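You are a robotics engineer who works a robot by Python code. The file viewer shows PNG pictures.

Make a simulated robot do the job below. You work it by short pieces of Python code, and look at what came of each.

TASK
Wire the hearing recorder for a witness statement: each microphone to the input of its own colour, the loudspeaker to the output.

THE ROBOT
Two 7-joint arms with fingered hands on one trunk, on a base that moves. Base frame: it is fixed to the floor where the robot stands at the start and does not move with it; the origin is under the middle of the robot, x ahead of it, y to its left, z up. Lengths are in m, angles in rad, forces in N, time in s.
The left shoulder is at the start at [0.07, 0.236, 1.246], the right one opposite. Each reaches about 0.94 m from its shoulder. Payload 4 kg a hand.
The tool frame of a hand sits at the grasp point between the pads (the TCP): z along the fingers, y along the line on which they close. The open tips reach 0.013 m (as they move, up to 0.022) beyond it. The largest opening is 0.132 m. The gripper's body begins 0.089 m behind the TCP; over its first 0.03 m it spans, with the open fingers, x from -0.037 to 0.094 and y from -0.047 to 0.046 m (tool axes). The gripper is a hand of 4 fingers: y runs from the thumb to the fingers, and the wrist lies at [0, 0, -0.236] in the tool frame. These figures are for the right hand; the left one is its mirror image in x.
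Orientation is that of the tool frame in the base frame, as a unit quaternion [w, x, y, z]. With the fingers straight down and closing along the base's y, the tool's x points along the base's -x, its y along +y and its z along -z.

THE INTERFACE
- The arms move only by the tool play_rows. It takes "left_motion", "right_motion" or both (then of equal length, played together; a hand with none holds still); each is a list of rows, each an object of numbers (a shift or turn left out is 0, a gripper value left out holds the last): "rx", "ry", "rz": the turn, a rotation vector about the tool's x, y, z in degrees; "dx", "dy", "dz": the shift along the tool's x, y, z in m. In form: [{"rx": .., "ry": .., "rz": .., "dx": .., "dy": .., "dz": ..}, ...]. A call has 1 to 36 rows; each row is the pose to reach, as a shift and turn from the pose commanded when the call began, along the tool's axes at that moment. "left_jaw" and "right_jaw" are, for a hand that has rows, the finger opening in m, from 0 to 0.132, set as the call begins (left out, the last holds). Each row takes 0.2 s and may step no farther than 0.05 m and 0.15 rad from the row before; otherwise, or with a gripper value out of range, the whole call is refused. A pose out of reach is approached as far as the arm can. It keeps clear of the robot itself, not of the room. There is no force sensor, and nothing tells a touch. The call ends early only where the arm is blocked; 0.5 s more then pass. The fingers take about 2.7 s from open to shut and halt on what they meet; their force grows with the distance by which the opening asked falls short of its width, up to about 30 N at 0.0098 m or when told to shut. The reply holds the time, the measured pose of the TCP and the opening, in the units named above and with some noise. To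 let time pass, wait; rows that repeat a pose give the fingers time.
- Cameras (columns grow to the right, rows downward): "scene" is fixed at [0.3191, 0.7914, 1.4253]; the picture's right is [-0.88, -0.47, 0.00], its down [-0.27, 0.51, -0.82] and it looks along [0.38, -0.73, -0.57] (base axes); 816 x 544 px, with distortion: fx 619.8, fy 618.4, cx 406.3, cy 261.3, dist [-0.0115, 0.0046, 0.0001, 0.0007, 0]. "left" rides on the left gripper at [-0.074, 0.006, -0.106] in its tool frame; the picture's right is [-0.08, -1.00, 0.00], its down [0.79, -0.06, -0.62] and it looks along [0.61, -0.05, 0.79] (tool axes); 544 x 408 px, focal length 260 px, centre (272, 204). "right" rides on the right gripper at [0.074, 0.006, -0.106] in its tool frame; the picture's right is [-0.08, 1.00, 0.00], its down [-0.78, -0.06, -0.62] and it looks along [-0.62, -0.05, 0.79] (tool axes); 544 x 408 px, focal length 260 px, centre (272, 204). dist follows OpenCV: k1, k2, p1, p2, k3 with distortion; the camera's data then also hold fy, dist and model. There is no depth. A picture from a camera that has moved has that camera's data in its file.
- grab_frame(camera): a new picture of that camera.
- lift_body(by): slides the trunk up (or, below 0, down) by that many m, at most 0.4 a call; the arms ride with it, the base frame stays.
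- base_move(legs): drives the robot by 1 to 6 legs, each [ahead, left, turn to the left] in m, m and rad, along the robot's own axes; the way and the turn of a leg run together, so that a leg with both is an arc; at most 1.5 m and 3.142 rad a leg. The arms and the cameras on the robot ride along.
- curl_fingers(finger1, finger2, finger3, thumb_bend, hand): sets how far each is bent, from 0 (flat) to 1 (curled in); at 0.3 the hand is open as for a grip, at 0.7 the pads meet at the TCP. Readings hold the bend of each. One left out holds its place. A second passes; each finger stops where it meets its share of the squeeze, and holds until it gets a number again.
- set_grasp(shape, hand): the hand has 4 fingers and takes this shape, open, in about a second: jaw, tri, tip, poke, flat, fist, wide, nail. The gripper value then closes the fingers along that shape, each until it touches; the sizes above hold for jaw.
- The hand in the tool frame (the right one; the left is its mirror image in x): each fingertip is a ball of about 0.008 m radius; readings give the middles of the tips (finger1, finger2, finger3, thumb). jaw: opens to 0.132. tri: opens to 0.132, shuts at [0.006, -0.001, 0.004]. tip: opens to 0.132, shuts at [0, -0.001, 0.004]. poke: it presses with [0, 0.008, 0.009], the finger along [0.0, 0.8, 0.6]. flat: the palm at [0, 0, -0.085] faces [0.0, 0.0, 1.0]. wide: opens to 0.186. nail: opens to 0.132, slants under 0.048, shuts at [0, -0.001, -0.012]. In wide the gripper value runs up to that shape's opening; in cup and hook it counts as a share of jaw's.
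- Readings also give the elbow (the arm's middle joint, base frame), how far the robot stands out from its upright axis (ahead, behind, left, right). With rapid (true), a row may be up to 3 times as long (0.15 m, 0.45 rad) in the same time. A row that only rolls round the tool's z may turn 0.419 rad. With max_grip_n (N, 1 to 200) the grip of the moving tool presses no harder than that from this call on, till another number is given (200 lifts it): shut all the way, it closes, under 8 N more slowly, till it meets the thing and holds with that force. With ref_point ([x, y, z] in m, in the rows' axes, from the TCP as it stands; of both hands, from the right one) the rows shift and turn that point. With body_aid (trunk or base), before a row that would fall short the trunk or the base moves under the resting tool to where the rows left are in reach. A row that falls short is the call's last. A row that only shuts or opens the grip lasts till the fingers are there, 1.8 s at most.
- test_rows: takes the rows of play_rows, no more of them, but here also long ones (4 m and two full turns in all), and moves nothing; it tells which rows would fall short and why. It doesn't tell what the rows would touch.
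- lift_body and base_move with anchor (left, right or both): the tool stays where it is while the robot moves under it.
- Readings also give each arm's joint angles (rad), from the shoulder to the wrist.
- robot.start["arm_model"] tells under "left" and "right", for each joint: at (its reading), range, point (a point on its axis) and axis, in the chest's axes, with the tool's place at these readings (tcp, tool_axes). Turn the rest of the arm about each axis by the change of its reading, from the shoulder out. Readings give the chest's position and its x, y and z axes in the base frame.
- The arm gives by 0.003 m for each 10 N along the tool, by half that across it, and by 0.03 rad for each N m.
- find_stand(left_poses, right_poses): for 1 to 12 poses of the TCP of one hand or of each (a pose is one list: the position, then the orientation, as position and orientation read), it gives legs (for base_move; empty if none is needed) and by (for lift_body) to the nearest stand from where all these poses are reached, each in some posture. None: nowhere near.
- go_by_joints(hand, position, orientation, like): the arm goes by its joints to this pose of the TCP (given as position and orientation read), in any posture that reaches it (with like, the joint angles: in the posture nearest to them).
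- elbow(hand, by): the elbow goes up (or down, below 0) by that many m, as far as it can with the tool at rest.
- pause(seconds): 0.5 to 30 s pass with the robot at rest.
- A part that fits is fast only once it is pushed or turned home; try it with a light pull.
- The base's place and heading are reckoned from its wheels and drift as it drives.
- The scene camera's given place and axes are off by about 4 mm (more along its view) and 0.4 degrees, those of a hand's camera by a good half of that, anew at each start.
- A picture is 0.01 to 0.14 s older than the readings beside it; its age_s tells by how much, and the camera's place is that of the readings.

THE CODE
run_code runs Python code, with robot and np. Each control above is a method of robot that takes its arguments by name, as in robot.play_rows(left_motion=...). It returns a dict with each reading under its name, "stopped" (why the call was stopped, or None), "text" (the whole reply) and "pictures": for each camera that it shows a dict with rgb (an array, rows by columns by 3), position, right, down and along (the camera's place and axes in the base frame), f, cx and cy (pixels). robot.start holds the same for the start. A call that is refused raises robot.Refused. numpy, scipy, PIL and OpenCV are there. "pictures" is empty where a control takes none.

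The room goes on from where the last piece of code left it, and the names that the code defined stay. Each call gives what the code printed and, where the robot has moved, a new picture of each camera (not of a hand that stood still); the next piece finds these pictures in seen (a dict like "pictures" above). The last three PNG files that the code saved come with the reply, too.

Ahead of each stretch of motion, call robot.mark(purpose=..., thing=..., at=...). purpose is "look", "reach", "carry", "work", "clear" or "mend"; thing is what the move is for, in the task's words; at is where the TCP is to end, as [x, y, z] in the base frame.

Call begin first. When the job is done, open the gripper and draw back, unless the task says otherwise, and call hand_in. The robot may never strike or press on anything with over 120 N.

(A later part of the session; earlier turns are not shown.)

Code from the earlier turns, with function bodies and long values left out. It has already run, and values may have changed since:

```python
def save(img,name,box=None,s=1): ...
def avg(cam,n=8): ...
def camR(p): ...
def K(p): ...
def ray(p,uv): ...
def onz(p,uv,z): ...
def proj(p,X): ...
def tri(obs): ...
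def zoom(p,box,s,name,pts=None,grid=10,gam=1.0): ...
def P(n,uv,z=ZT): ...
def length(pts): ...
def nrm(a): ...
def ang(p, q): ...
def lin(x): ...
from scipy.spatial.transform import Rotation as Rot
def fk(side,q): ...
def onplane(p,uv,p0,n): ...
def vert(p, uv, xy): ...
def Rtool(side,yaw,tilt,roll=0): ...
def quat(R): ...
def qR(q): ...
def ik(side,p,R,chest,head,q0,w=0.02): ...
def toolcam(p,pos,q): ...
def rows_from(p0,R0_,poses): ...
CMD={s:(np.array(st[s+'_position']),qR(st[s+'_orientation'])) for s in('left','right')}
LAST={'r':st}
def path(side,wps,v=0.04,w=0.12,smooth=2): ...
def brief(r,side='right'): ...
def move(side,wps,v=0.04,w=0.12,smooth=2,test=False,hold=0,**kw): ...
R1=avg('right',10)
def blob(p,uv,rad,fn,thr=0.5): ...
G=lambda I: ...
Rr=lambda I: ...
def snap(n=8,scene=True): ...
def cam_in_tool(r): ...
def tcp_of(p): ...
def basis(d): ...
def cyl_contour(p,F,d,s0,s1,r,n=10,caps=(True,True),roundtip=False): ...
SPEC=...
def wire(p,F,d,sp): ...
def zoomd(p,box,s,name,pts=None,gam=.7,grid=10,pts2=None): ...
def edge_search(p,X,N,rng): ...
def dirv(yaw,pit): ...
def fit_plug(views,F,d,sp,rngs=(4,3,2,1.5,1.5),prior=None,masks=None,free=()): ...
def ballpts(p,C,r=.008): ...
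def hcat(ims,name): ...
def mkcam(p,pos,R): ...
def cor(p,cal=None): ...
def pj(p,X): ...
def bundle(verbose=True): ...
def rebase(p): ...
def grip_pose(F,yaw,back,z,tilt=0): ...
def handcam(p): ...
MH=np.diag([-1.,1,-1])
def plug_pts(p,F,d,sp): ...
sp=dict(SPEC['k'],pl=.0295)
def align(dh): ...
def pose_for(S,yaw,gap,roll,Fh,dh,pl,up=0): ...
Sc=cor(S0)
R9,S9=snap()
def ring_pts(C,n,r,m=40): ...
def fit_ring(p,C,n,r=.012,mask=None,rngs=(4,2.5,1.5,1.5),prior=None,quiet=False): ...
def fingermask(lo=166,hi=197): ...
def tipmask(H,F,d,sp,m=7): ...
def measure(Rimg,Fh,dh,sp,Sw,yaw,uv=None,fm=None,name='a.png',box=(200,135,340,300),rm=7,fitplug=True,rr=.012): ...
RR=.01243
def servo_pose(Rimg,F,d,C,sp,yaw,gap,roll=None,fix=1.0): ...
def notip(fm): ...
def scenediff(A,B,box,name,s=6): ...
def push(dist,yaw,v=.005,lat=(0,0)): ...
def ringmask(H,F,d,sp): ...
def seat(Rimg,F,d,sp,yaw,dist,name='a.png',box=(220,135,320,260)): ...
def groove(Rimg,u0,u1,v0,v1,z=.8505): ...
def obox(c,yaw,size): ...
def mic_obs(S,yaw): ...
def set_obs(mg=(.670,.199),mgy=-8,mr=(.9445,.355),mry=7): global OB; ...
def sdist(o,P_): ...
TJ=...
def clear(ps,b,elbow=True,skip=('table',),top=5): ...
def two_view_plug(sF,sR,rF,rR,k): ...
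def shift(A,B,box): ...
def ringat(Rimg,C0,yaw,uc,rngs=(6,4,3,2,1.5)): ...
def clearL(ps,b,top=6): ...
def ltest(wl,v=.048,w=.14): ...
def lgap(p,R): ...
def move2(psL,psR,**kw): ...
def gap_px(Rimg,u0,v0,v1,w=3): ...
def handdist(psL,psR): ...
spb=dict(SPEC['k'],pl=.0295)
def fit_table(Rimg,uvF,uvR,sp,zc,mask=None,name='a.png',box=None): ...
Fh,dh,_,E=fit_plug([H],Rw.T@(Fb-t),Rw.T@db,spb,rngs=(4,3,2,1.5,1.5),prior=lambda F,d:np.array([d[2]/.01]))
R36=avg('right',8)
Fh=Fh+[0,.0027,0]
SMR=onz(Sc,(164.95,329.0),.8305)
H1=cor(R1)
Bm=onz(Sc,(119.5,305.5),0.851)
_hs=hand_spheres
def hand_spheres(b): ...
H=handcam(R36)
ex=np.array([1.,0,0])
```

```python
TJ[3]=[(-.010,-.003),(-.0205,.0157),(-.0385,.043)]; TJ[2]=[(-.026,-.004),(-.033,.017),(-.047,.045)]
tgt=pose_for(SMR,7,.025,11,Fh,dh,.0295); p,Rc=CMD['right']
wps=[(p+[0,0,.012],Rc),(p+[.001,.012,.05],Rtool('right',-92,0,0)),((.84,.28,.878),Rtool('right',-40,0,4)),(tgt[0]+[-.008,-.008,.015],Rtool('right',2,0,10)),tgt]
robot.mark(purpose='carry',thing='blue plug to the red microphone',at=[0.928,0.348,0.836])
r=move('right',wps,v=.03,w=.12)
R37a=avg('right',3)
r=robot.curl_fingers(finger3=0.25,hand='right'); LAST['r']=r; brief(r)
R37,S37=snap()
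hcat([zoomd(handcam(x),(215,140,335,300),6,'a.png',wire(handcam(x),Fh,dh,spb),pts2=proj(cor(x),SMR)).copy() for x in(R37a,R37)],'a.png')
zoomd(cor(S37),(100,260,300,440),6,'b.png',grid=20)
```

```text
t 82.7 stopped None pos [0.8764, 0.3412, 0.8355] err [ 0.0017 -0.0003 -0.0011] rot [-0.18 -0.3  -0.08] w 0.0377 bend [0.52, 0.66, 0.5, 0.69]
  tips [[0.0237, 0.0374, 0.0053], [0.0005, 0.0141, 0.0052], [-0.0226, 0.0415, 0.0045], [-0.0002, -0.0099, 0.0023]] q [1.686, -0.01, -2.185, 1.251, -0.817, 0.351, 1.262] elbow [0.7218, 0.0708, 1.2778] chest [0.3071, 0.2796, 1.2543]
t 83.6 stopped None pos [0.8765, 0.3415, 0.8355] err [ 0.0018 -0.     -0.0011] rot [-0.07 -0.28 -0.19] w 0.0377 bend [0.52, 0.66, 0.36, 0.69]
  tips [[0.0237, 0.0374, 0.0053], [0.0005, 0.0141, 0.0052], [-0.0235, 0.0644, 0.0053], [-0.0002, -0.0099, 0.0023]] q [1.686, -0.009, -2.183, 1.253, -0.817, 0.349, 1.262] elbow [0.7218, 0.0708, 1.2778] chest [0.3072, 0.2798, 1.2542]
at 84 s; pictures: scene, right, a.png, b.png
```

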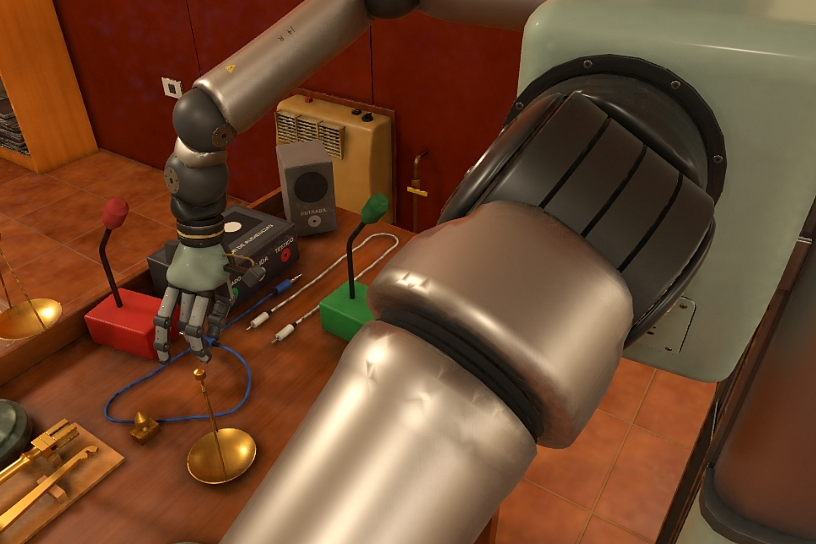

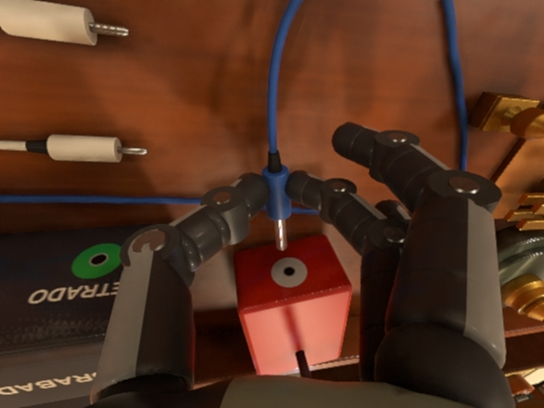

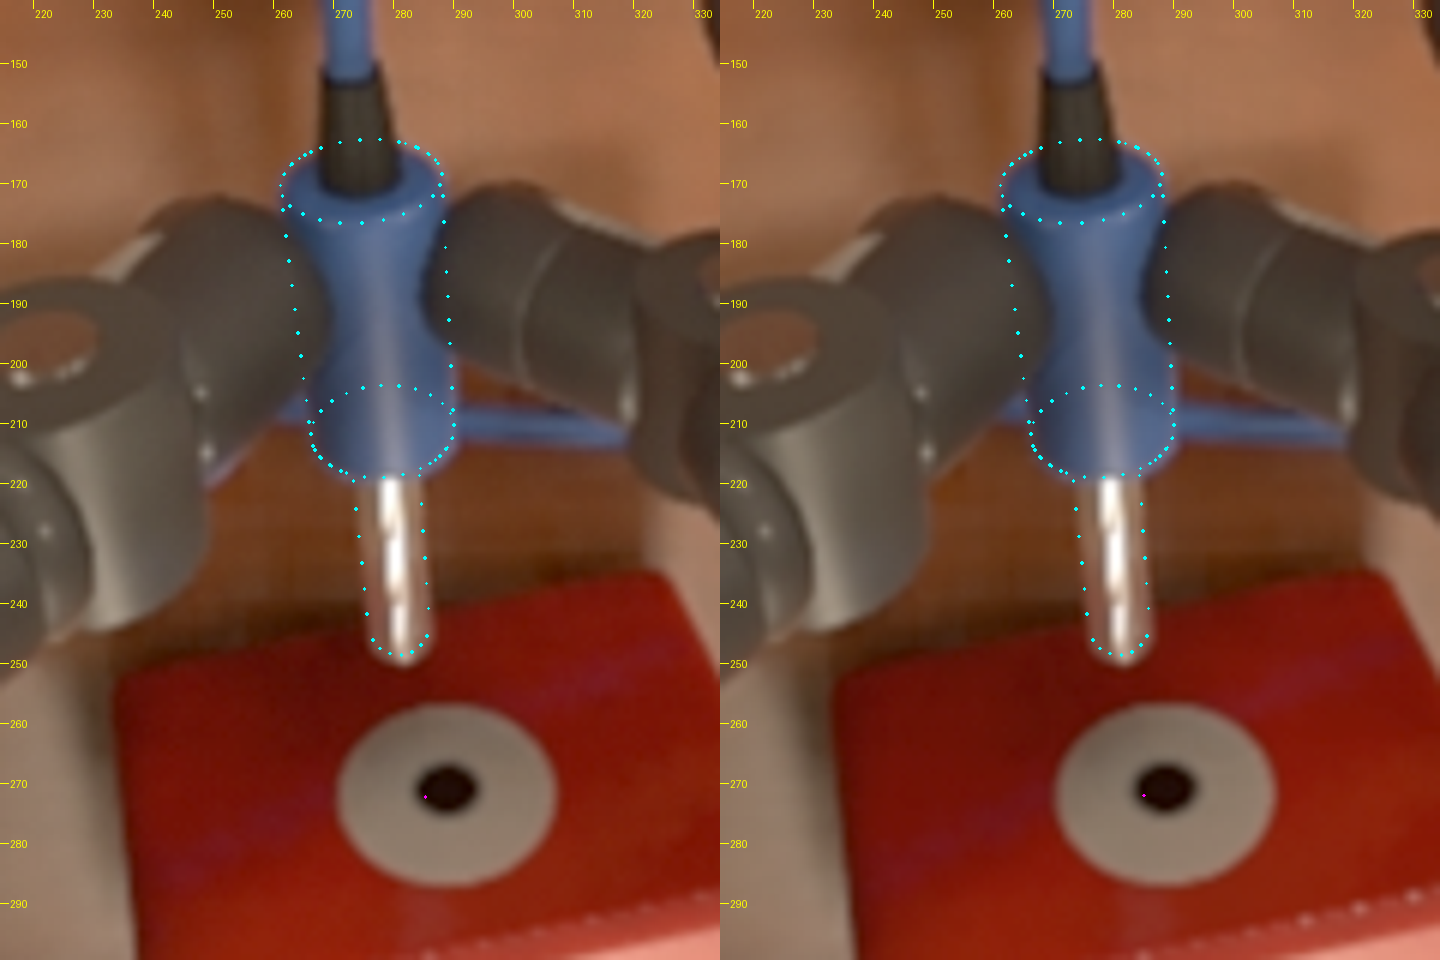

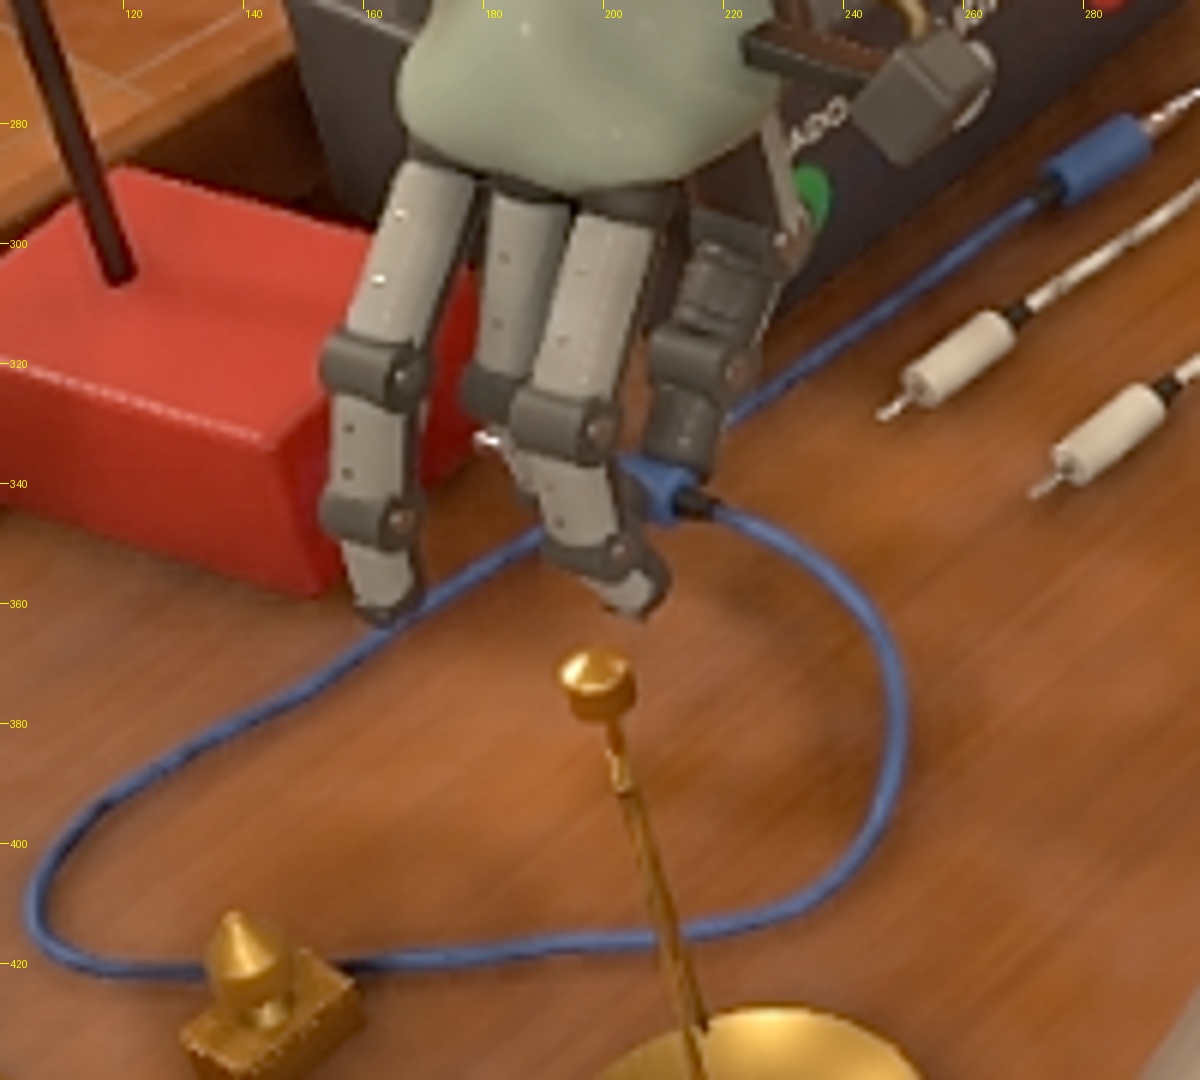

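```python
spb['pl']=.0303
H=handcam(R37)
Fh,dh,_,E=fit_plug([H],Fh,dh,spb,rngs=(2,1.5,1.5),masks=[fingermask(173,205)],prior=lambda F,d:np.array([(F[2]+.0068)/.0005,d[2]/.01]))
_,_,C,off=measure(R37,Fh,dh,spb,SMR,7,uv=(288.6,271.5),rr=RR,fitplug=False,box=(215,140,355,330))
Hc=cor(R37); a,b=onz(Hc,(233.5,252),.8005),onz(Hc,(324,234),.8005); c,d_=onz(Hc,(239,309),.851),onz(Hc,(351,287),.851)
print(a,b,c,d_,ang(a,b)-90,ang(c,d_)-90)
print('pin tip by both cameras',tri([(Sc,(179.8,332.3)),(Hc,(281.5,245))]), 'socket',tri([(Sc,(164.95,329)),(Hc,(288.7,271))]))
```

```text
F [ 0.0185  0.0032 -0.0068] yaw 1.49 pitch -0.03 rms 0.13 {}
predicted C [ 0.0718  0.0042 -0.0059]
ring [ 0.0717  0.0066 -0.0065] rms 0.07 n 40
socket-tip (fwd,left,up) mm [22.85  2.3   0.92]  plug yaw,pitch vs socket [0.94 0.56] socket world [0.9457 0.3566 0.8304] tip world [0.9233 0.3515 0.8295]
[0.9528 0.3209 0.8005] [0.9443 0.393  0.8005] [0.9485 0.3207 0.851 ] [0.9433 0.3927 0.851 ] 6.697502794454735 4.128968020542004
pin tip by both cameras (array([0.9205, 0.3502, 0.8304]), [np.float64(0.0010664695298272225), np.float64(0.0010664695298273578)]) socket (array([0.9434, 0.356 , 0.8325]), [np.float64(0.00039058833710618366), np.float64(0.00039058833710650323)])
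at 84 s; pictures: a.png
```

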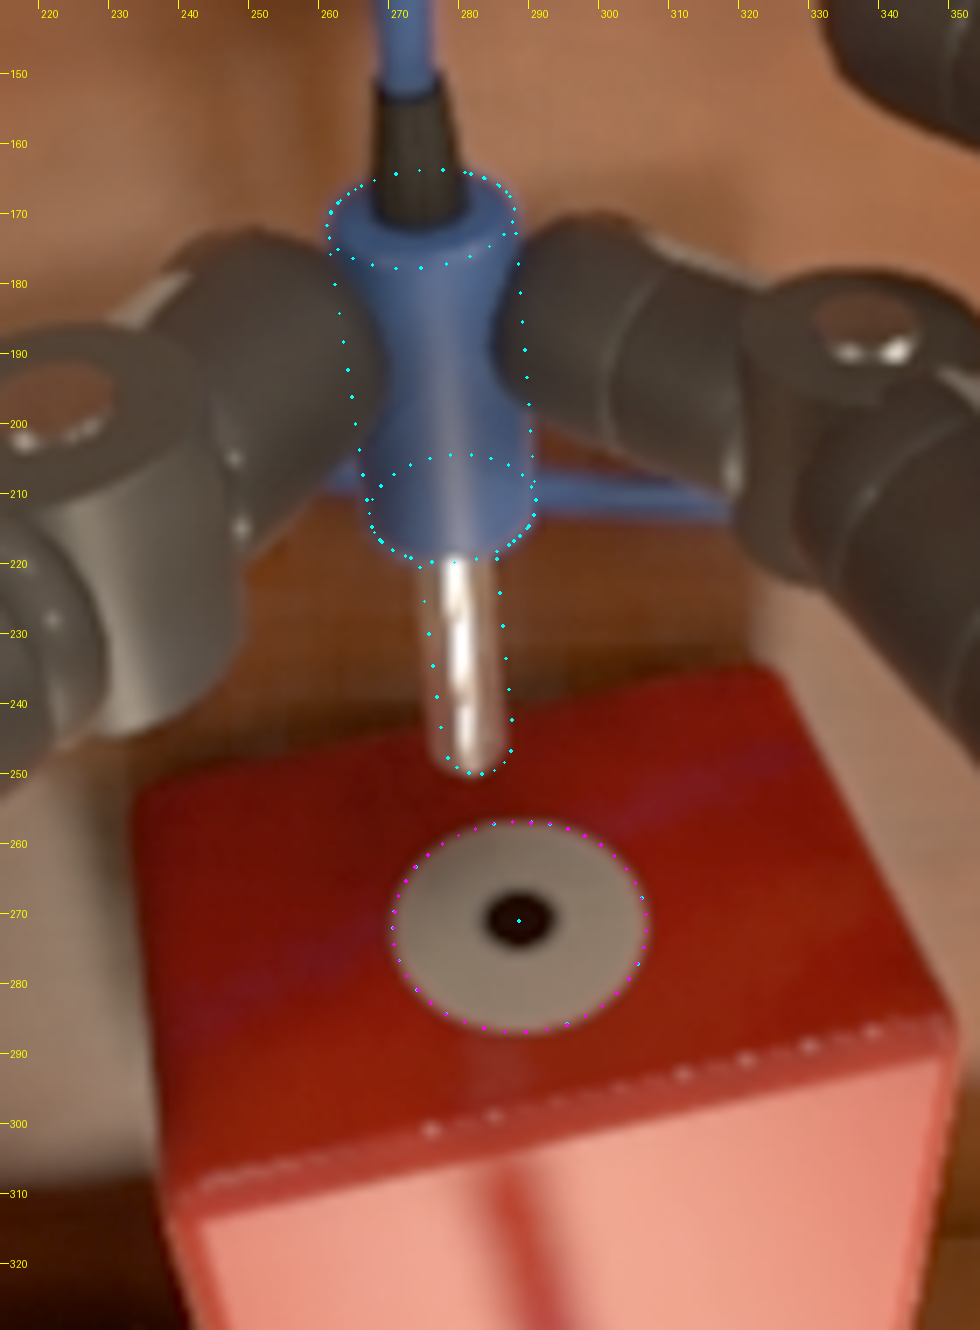

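```python
def fit_held(Rimg,F,d,sp,z0,tipuv,fm,sz=.0005,sp_=.01,pit0=0):
    H=handcam(Rimg)
    pri=lambda F,d:np.r_[(F[2]-z0)/sz,(d[2]-pit0)/sp_,(proj(H,F+d*(sp['pl']-sp['pr']))-tipuv)/np.array([.12,.5])]
    F,d,_,E=fit_plug([H],F,d,sp,rngs=(2,1.5,1.5),masks=[fm],prior=pri); return F,d
Fh,dh=fit_held(R37,Fh,dh,spb,-.0068,(281.3,245.1),fingermask(173,205))
_,_,C,off=measure(R37,Fh,dh,spb,SMR,7,uv=(288.6,271.5),rr=RR,fitplug=False)
tg=servo_pose(R37,Fh,dh,C,spb,7,.004); print(tg[0]-CMD['right'][0])
r=move('right',[tg],v=.01)
R38,S38=snap()
_,_,C,off=measure(R38,Fh,dh,spb,np.array([.9457,.3566,.8304]),7,rr=RR,fitplug=False)
zoomd(cor(S38),(130,300,220,370),12,'b.png',grid=10)
```

```text
F [ 0.0186  0.0029 -0.0067] yaw 0.26 pitch -0.04 rms 0.19 {}
predicted C [ 0.0718  0.0042 -0.0059]
ring [ 0.0717  0.0066 -0.0065] rms 0.07 n 40
socket-tip (fwd,left,up) mm [22.81  3.29  1.07]  plug yaw,pitch vs socket [-0.27  0.31] socket world [0.9457 0.3566 0.8304] tip world [0.9234 0.3506 0.8293]
[0.0183 0.0053 0.0013]
t 84.7 stopped None pos [0.8928, 0.3444, 0.8377] err [-0.0002 -0.0025 -0.0003] rot [-0.06 -0.07  0.05] w 0.0377 bend [0.52, 0.66, 0.35, 0.69]
  tips [[0.0237, 0.0374, 0.0053], [0.0005, 0.0141, 0.0052], [-0.0231, 0.0662, 0.0054], [-0.0002, -0.0099, 0.0023]] q [1.674, -0.058, -2.203, 1.136, -0.827, 0.422, 1.215] elbow [0.7201, 0.0887, 1.2717] chest [0.3072, 0.2798, 1.2542]
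predicted C [ 0.0532  0.0034 -0.0076]
ring [ 0.0542  0.0037 -0.007 ] rms 0.04 n 35
socket-tip (fwd,left,up) mm [ 5.35  0.71 -0.13]  plug yaw,pitch vs socket [ 0.25 -0.28] socket world [0.9467 0.3569 0.8311] tip world [0.9415 0.3556 0.8312]
at 85 s; pictures: scene, right, a.png, b.png
```

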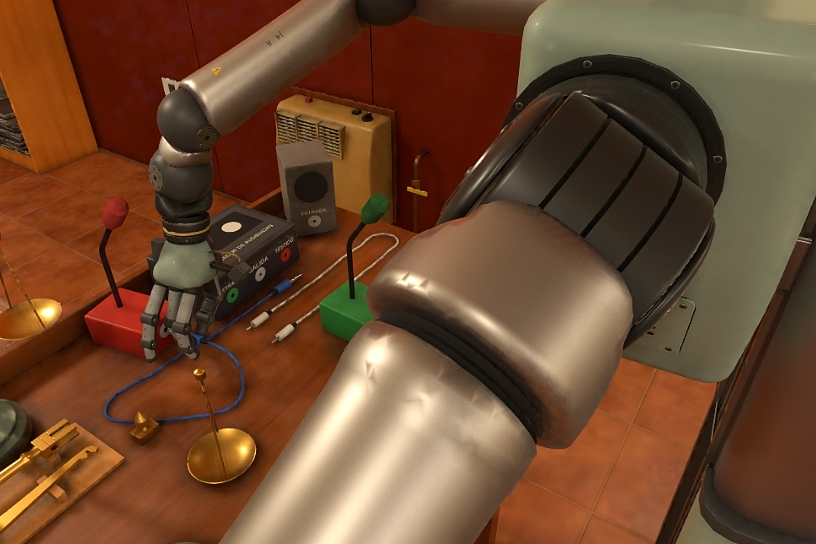

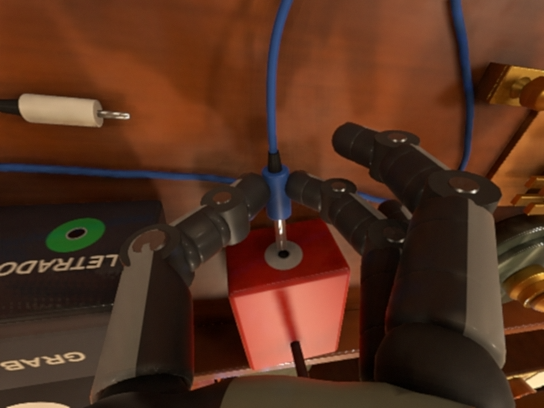

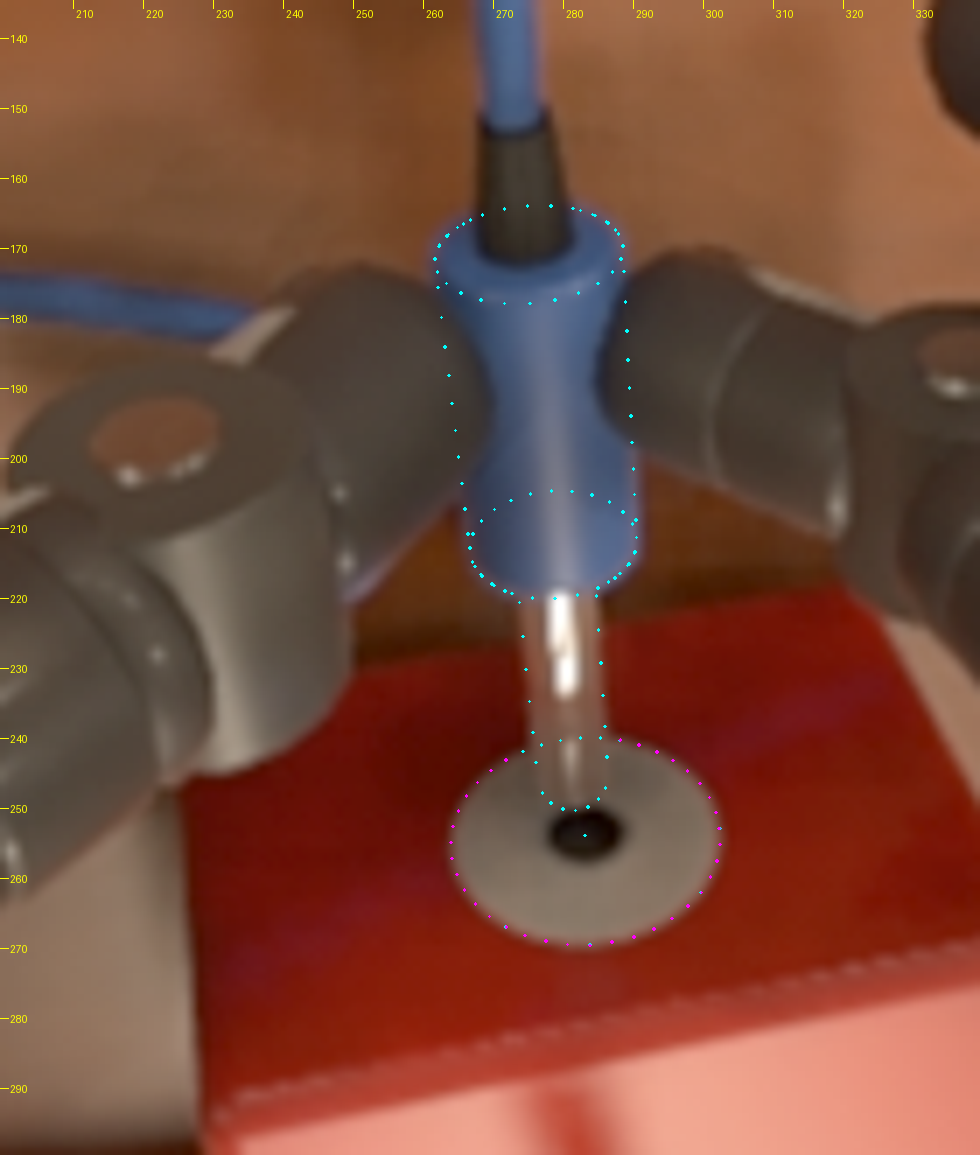

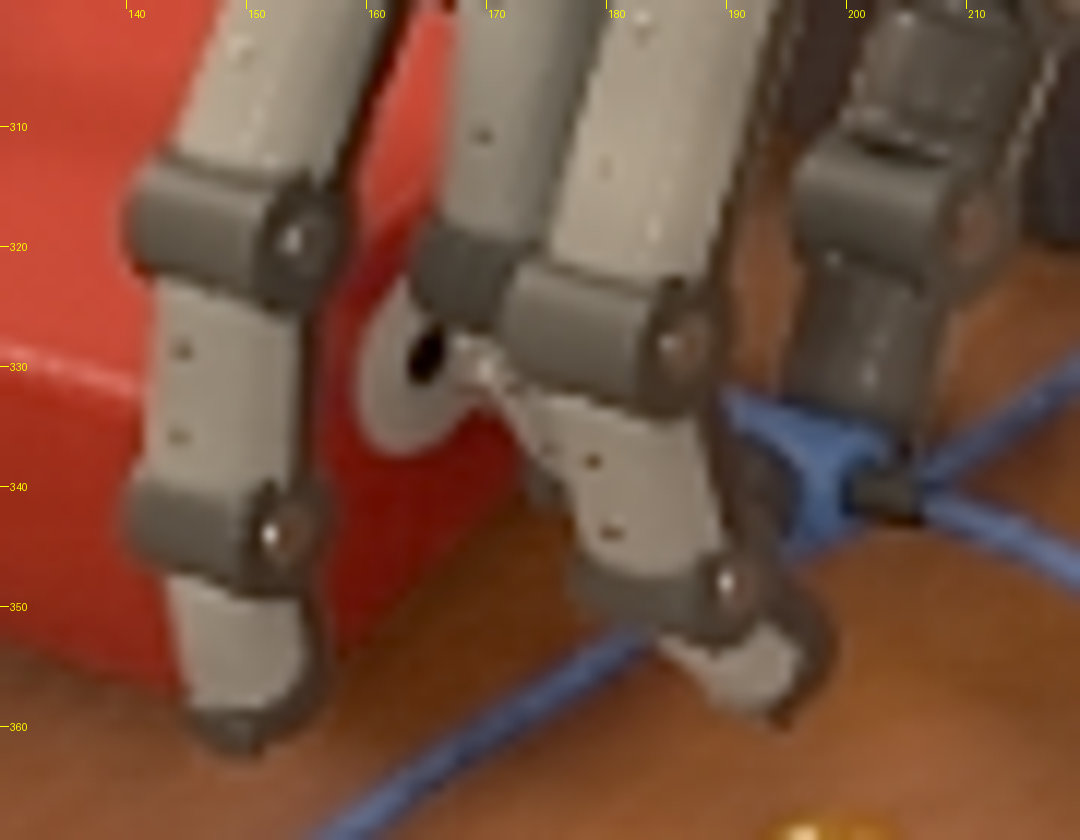

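```python
robot.mark(purpose='work',thing='blue plug into the red microphone',at=[0.932,0.349,0.838])
tg=servo_pose(R38,Fh,dh,C,spb,7,.002,fix=0); a7=nrm(np.radians(7))
base_err=tcp_of(R38)[0]-CMD['right'][0]; print(base_err)
r=move('right',[tg,(tg[0]+a7*.025,tg[1])],v=.004)
R39,S39=snap(); t,R=tcp_of(R39); n=(R@MH).T@a7
C39=ringat(R39,C-n*.025,7,279); print('gap',(C39-Fh)@dh)
def devshift(A,B,box,uv,z): 
    s_,c=shift(A,B,box); return (onz(Sc,np.array(uv)+s_,z)-onz(Sc,uv,z)).round(4),c
print('neck',devshift(S9,S39,(113,295,127,311),(119.5,305.5),.851),'head',devshift(S9,S39,(101,196,130,230),(115,213),1.015))
zoomd(handcam(R39),(215,140,345,290),7,'a.png',wire(handcam(R39),Fh,dh,spb)[:48])
```

```text
[ 0.0005 -0.0014 -0.0004]
t 86.9 stopped None pos [0.9154, 0.3497, 0.8374] err [-0.0057 -0.0013 -0.0004] rot [-0.2   0.37  0.21] w 0.0374 bend [0.52, 0.66, 0.35, 0.69]
  tips [[0.0237, 0.0374, 0.0053], [0.0005, 0.0141, 0.0052], [-0.0231, 0.0662, 0.0054], [0.0, -0.009, 0.002]] q [1.642, -0.131, -2.246, 0.955, -0.836, 0.531, 1.152] elbow [0.7145, 0.114, 1.2571] chest [0.3041, 0.279, 1.2535]
ring [ 0.033   0.0021 -0.0082] rms 0.06 n 29
   world [0.9475 0.3576 0.8283] err [-0.0057 -0.0011 -0.0014]
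gap 0.014414915066331626
neck (array([0., 0., 0.]), 0.998) head (array([-0.0001,  0.0003,  0.    ]), 0.94)
at 87 s; pictures: scene, right, a.png
```

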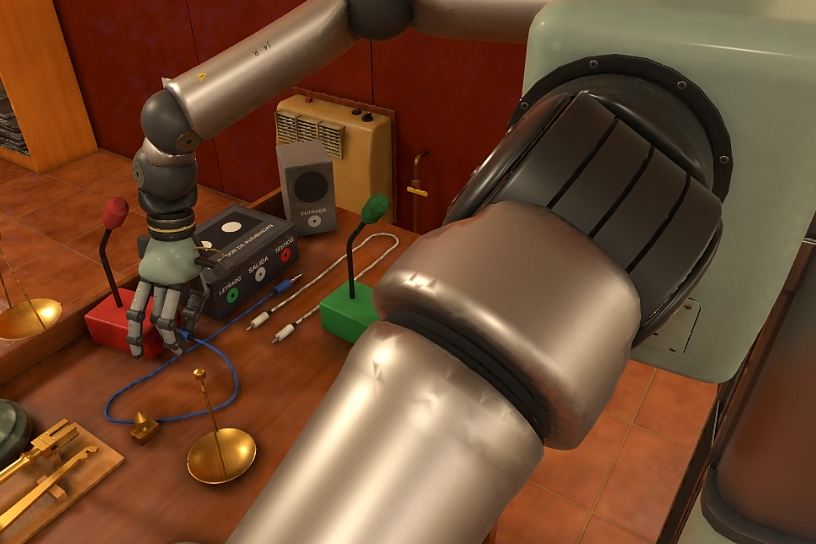

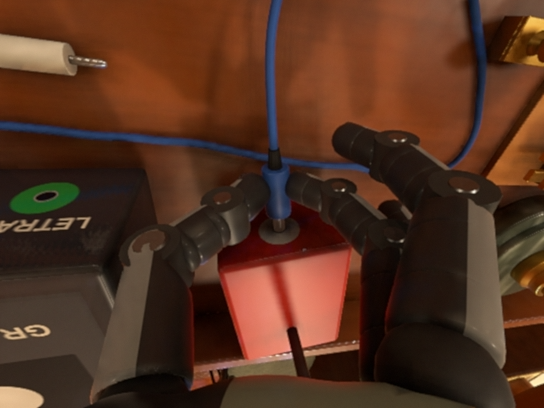

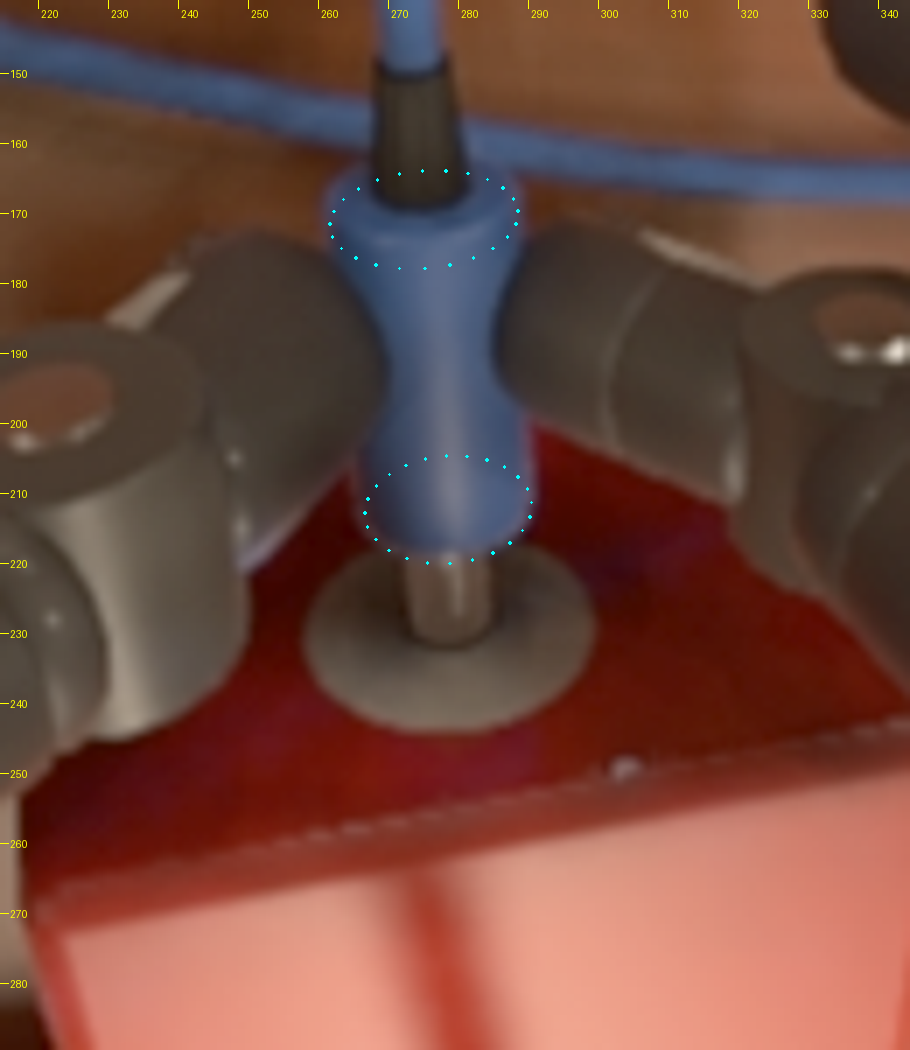

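```python
p,Rc=CMD['right']; l7=nrm(np.radians(97)); cr=np.array([0,0,-.0016])-l7*.0006
r=move('right',[(p+cr+a7*.001,Rc),(p+cr+a7*.005,Rc)],v=.002)
R40,S40=snap(); C40=ringat(R40,C39-n*.004,7,279); print('gap',(C40-Fh)@dh)
print('neck',devshift(S9,S40,(113,295,127,311),(119.5,305.5),.851),'head',devshift(S9,S40,(101,196,130,230),(115,213),1.015))
hcat([zoomd(handcam(x),(235,140,325,270),7,'a.png',gam=.55).copy() for x in(R39,R40)],'a.png')
```

```text
t 88.1 stopped None pos [0.9193, 0.349, 0.838] err [-0.0068 -0.002   0.0018] rot [-0.2   0.37  0.21] w 0.0367 bend [0.52, 0.67, 0.27, 0.69]
  tips [[0.0237, 0.0374, 0.0053], [0.0005, 0.0141, 0.0052], [-0.0233, 0.0777, 0.0037], [0.0, -0.009, 0.002]] q [1.635, -0.145, -2.257, 0.918, -0.834, 0.553, 1.14] elbow [0.7154, 0.1181, 1.2522] chest [0.3037, 0.279, 1.2535]
ring [ 0.0285  0.0022 -0.0087] rms 0.05 n 28
   world [0.9475 0.3577 0.8288] err [-0.0063 -0.0008  0.001 ]
gap 0.009892197847486035
neck (array([ 0.0006, -0.0003,  0.    ]), 0.962) head (array([-0.0002,  0.0006,  0.    ]), 0.924)
at 88 s; pictures: scene, right, a.png
```

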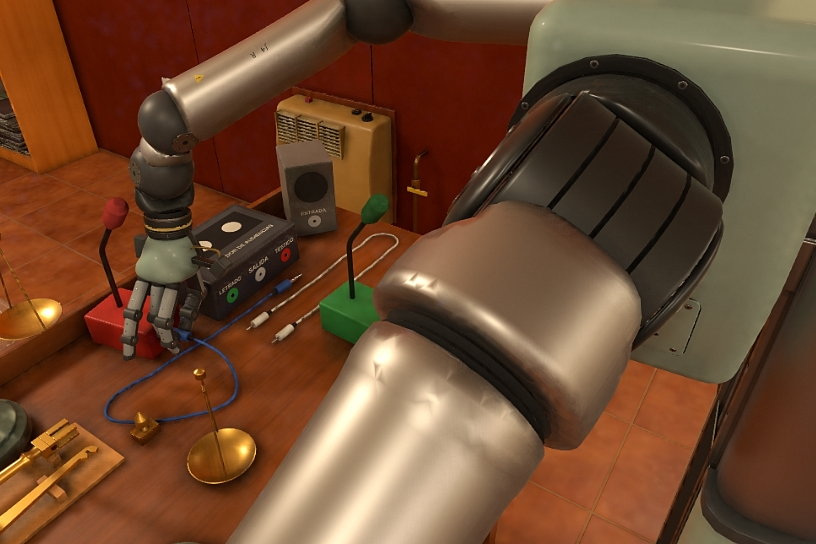

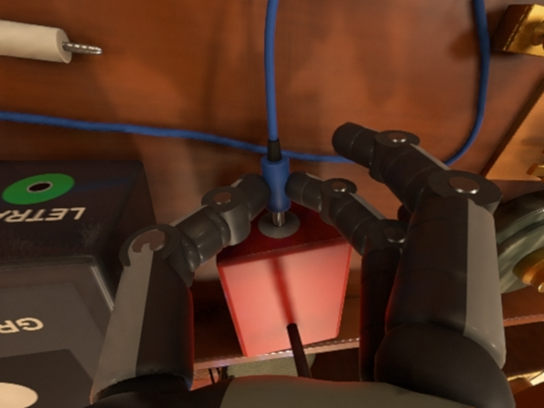

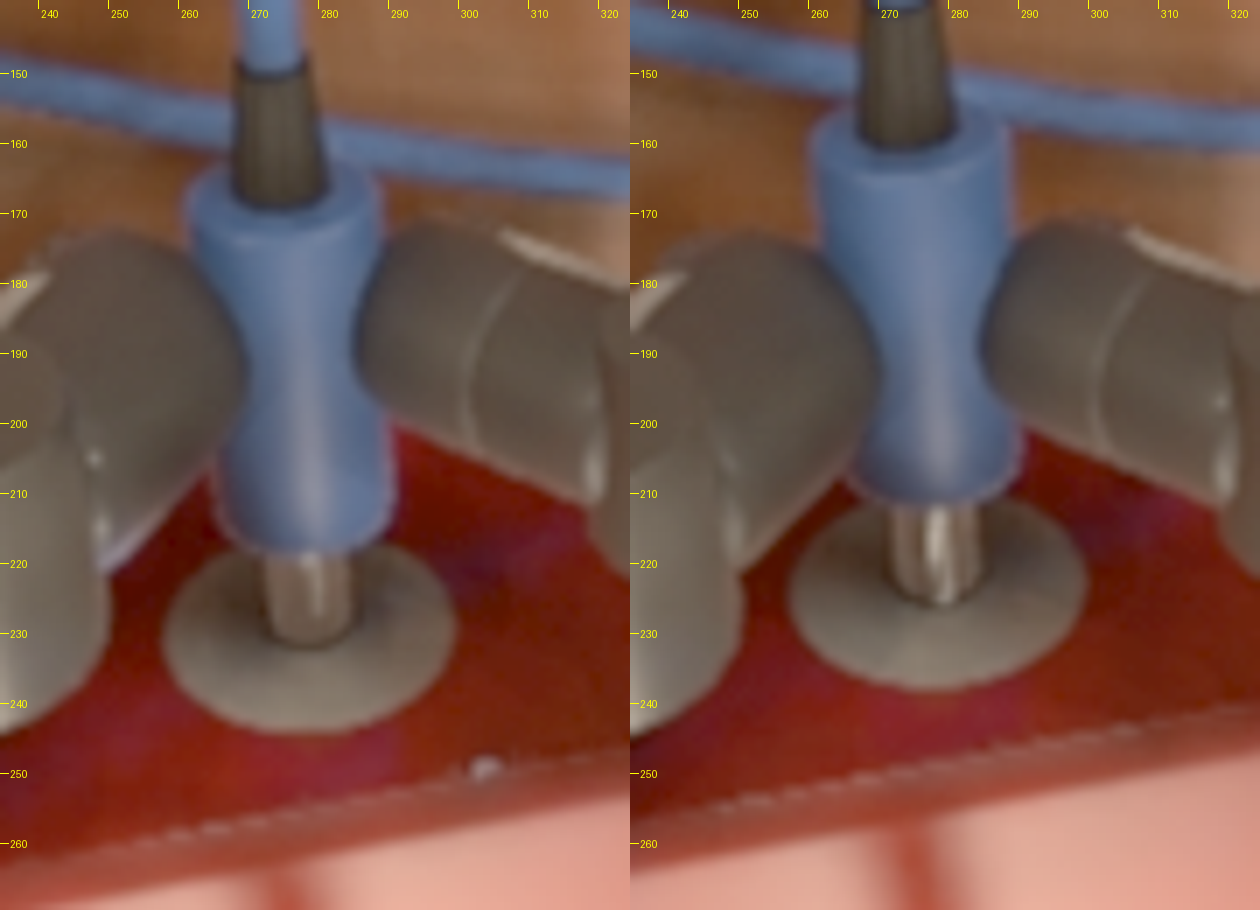

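```python
import inspect
h,s=snap()
from PIL import Image
Image.fromarray(np.clip(h['rgb'],0,255).astype(np.uint8)).resize((1088,816),Image.LANCZOS).save('/tmp/h.png')
Image.fromarray(np.clip(s['rgb'],0,255).astype(np.uint8)).resize((1632,1088),Image.LANCZOS).save('/tmp/s.png')
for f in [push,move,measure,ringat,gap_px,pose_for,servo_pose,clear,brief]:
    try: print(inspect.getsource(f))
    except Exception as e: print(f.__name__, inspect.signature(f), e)
print(CMD); print(LAST['text'][:3000])
```

```text
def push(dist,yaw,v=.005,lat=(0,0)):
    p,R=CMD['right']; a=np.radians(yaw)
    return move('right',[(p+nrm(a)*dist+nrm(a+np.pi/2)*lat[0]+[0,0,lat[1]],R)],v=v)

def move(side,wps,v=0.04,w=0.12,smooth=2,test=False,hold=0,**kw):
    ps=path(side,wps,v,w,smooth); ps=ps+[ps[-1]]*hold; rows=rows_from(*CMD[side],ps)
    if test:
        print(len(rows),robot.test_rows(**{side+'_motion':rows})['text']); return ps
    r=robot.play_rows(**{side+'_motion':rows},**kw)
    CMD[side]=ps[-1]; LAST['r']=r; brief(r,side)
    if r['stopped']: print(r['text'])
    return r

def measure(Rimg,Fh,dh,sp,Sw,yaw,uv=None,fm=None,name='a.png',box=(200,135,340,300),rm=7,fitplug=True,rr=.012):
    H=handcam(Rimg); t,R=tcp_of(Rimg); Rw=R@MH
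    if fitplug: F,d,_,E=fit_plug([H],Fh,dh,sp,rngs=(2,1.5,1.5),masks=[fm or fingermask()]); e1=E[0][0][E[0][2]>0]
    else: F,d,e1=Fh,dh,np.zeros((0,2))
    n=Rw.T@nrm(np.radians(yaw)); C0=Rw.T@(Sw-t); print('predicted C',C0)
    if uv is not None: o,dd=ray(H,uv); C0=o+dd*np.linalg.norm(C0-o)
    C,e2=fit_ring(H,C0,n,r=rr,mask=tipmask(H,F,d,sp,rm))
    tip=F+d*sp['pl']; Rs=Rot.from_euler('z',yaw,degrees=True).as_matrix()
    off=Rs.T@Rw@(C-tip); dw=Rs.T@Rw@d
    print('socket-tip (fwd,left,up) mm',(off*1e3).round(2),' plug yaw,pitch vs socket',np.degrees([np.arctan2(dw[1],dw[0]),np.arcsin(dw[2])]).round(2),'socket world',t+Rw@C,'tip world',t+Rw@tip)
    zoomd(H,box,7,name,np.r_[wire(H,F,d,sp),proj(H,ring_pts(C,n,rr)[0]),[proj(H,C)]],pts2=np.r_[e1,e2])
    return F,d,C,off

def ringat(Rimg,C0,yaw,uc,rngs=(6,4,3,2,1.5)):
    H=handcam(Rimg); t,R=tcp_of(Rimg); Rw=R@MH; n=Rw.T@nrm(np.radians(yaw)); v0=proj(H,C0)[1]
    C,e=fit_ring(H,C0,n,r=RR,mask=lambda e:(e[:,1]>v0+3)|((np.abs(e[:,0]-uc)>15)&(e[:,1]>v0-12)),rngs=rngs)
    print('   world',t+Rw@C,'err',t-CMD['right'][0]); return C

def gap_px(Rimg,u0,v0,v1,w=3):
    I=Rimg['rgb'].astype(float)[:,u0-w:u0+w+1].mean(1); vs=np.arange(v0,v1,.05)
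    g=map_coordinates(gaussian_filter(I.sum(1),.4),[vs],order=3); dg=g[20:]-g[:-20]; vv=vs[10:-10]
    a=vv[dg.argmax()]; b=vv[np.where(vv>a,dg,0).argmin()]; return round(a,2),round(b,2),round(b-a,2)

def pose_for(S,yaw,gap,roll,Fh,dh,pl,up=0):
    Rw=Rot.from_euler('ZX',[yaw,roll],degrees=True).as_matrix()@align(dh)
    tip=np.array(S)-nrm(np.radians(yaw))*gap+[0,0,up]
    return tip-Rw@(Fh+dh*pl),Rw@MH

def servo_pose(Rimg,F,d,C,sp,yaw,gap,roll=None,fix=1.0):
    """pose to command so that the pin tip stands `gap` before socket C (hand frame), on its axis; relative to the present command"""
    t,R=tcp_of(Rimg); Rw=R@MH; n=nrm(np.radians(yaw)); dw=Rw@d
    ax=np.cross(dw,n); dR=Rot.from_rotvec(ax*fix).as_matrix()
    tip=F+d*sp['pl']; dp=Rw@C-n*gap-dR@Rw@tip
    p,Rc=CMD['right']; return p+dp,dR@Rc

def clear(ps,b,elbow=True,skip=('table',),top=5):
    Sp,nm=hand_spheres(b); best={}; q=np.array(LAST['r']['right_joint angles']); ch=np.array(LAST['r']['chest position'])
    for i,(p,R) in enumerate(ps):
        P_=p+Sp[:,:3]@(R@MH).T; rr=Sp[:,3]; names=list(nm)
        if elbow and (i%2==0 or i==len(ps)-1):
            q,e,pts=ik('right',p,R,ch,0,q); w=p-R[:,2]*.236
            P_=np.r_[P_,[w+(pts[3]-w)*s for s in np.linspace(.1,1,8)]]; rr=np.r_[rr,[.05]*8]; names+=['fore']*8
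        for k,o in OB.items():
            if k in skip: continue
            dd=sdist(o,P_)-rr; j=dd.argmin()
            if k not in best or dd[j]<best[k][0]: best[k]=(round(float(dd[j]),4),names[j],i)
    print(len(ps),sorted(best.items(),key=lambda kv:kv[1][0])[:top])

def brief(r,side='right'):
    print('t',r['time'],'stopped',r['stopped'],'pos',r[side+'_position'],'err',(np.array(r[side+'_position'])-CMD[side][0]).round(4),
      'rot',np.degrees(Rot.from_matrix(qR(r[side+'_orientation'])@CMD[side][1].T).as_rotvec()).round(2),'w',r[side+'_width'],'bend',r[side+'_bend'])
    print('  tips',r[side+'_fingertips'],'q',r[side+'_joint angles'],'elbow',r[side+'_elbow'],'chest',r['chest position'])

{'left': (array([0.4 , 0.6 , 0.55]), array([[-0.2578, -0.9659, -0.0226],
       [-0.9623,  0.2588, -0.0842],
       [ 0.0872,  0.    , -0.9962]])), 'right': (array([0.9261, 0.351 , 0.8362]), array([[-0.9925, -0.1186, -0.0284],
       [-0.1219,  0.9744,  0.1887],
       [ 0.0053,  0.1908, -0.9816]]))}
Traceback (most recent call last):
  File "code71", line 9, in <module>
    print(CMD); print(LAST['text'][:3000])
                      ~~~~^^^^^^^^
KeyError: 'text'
at 88 s; pictures: h.png, s.png
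```

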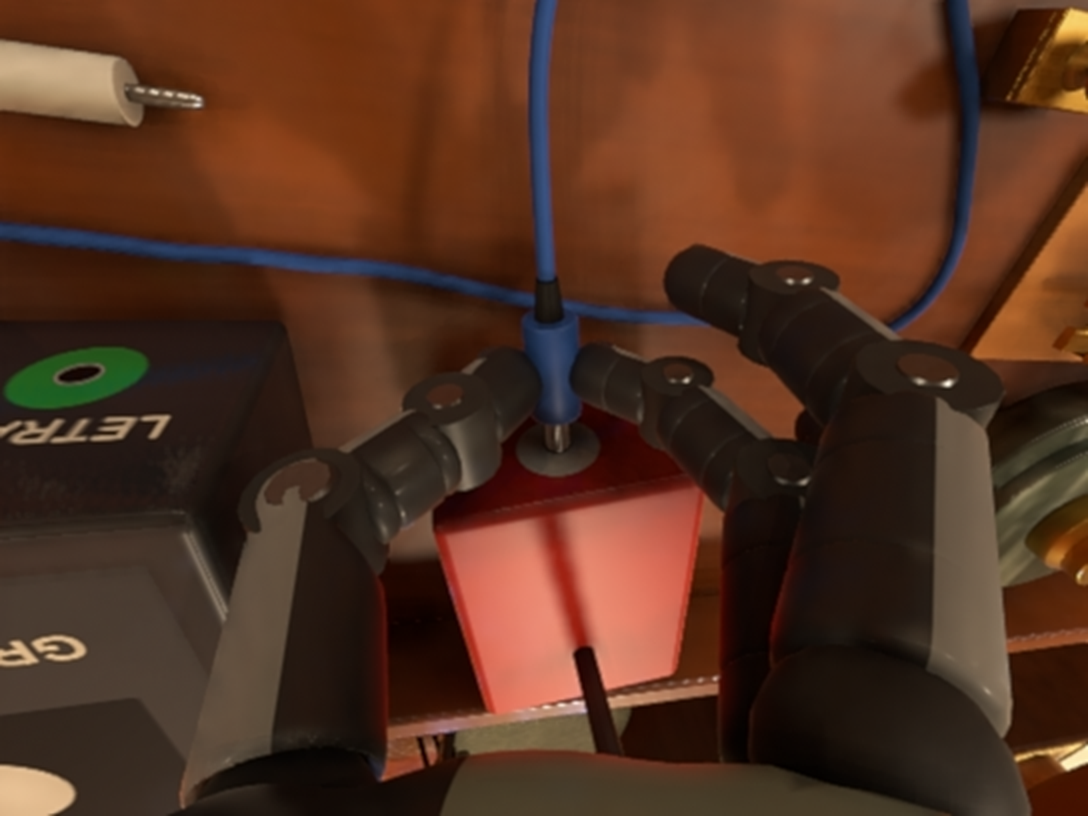

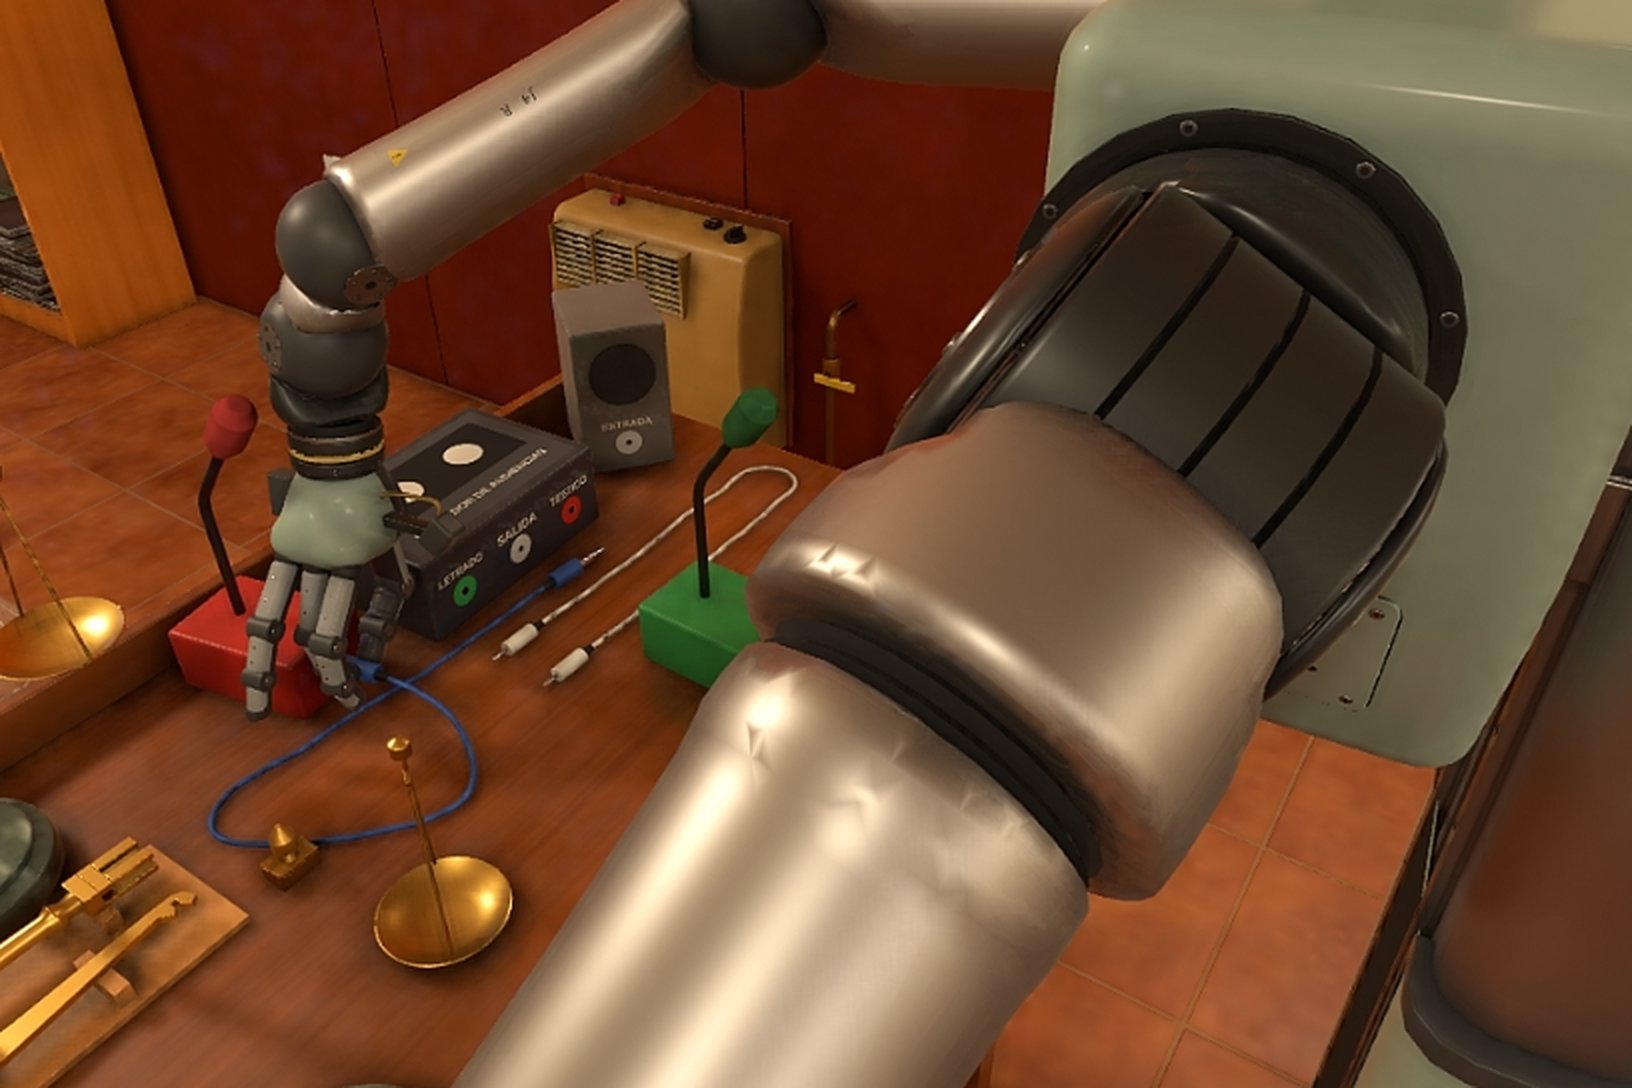

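```python
print(LAST['r']['text'][:2500])
ts=[];Rs=[]
for i in range(12):
    g=robot.grab_frame(camera='right')['pictures']['right']
    t,R=tcp_of(g); ts.append(t); Rs.append(R)
ts=np.array(ts); print(ts.mean(0),ts.std(0), ts.mean(0)-CMD['right'][0])
Rm=Rot.from_matrix(np.array(Rs)).mean().as_matrix()
print(np.degrees(Rot.from_matrix(Rm@CMD['right'][1].T).as_rotvec()))
print(sp,spb,SPEC)
```

```text
time: 88.1
left_position: [0.3995, 0.6029, 0.5526]
left_orientation: [-0.035, -0.608, 0.792, -0.027]
left_width: 0.0084
left_shape: jaw
left_bend: [0.68, 0.67, 0.67, 0.67]
left_fingertips: [[-0.0229, 0.0116, 0.0053], [0.0006, 0.0123, 0.0046], [0.0228, 0.0132, 0.0064], [0.0002, -0.0129, 0.0027]]
left_joint angles: [0.524, 1.108, -2.128, 1.833, -0.019, -0.571, -1.587]
left_elbow: [0.4462, 0.8122, 1.091]
right_position: [0.9193, 0.349, 0.838]
right_orientation: [-0.012, -0.062, 0.994, 0.094]
right_width: 0.0367
right_shape: fingers
right_bend: [0.52, 0.67, 0.27, 0.69]
right_fingertips: [[0.0237, 0.0374, 0.0053], [0.0005, 0.0141, 0.0052], [-0.0233, 0.0777, 0.0037], [0.0, -0.009, 0.002]]
right_joint angles: [1.635, -0.145, -2.257, 0.918, -0.834, 0.553, 1.14]
right_elbow: [0.7154, 0.1181, 1.2522]
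right joints allow a turn about the tool's z of: [2.618, -4.363]
trunk travel left (down, up): [-0.731, 0.209]
robot x, y, heading: [0.3027, 0.2774, 0.007]
stands out: [0.677, 0.288, 0.615, 0.299]
chest position: [0.3037, 0.279, 1.2535]
chest axes: [[1.0, 0.0057, -0.0001], [-0.0057, 1.0, -0.0013], [0.0001, 0.0013, 1.0]]
[0.9198 0.3503 0.8373] [0. 0. 0.] [-0.0063 -0.0008  0.001 ]
[-0.2872  0.3917  0.3318]
{'r': 0.0067, 'L': 0.027, 'pr': 0.003175, 'pl': 0.0295} {'r': 0.0067, 'L': 0.027, 'pr': 0.003175, 'pl': 0.0303} {'k': {'r': 0.0067, 'L': 0.027, 'pr': 0.003175, 'pl': 0.03}, 'b': {'r': 0.0067, 'L': 0.027, 'pr': 0.003175, 'pl': 0.03}, 'w': {'r': 0.0065, 'L': 0.03, 'pr': 0.00175, 'pl': 0.014}}
at 88 s; pictures: none, as the robot has not moved
```

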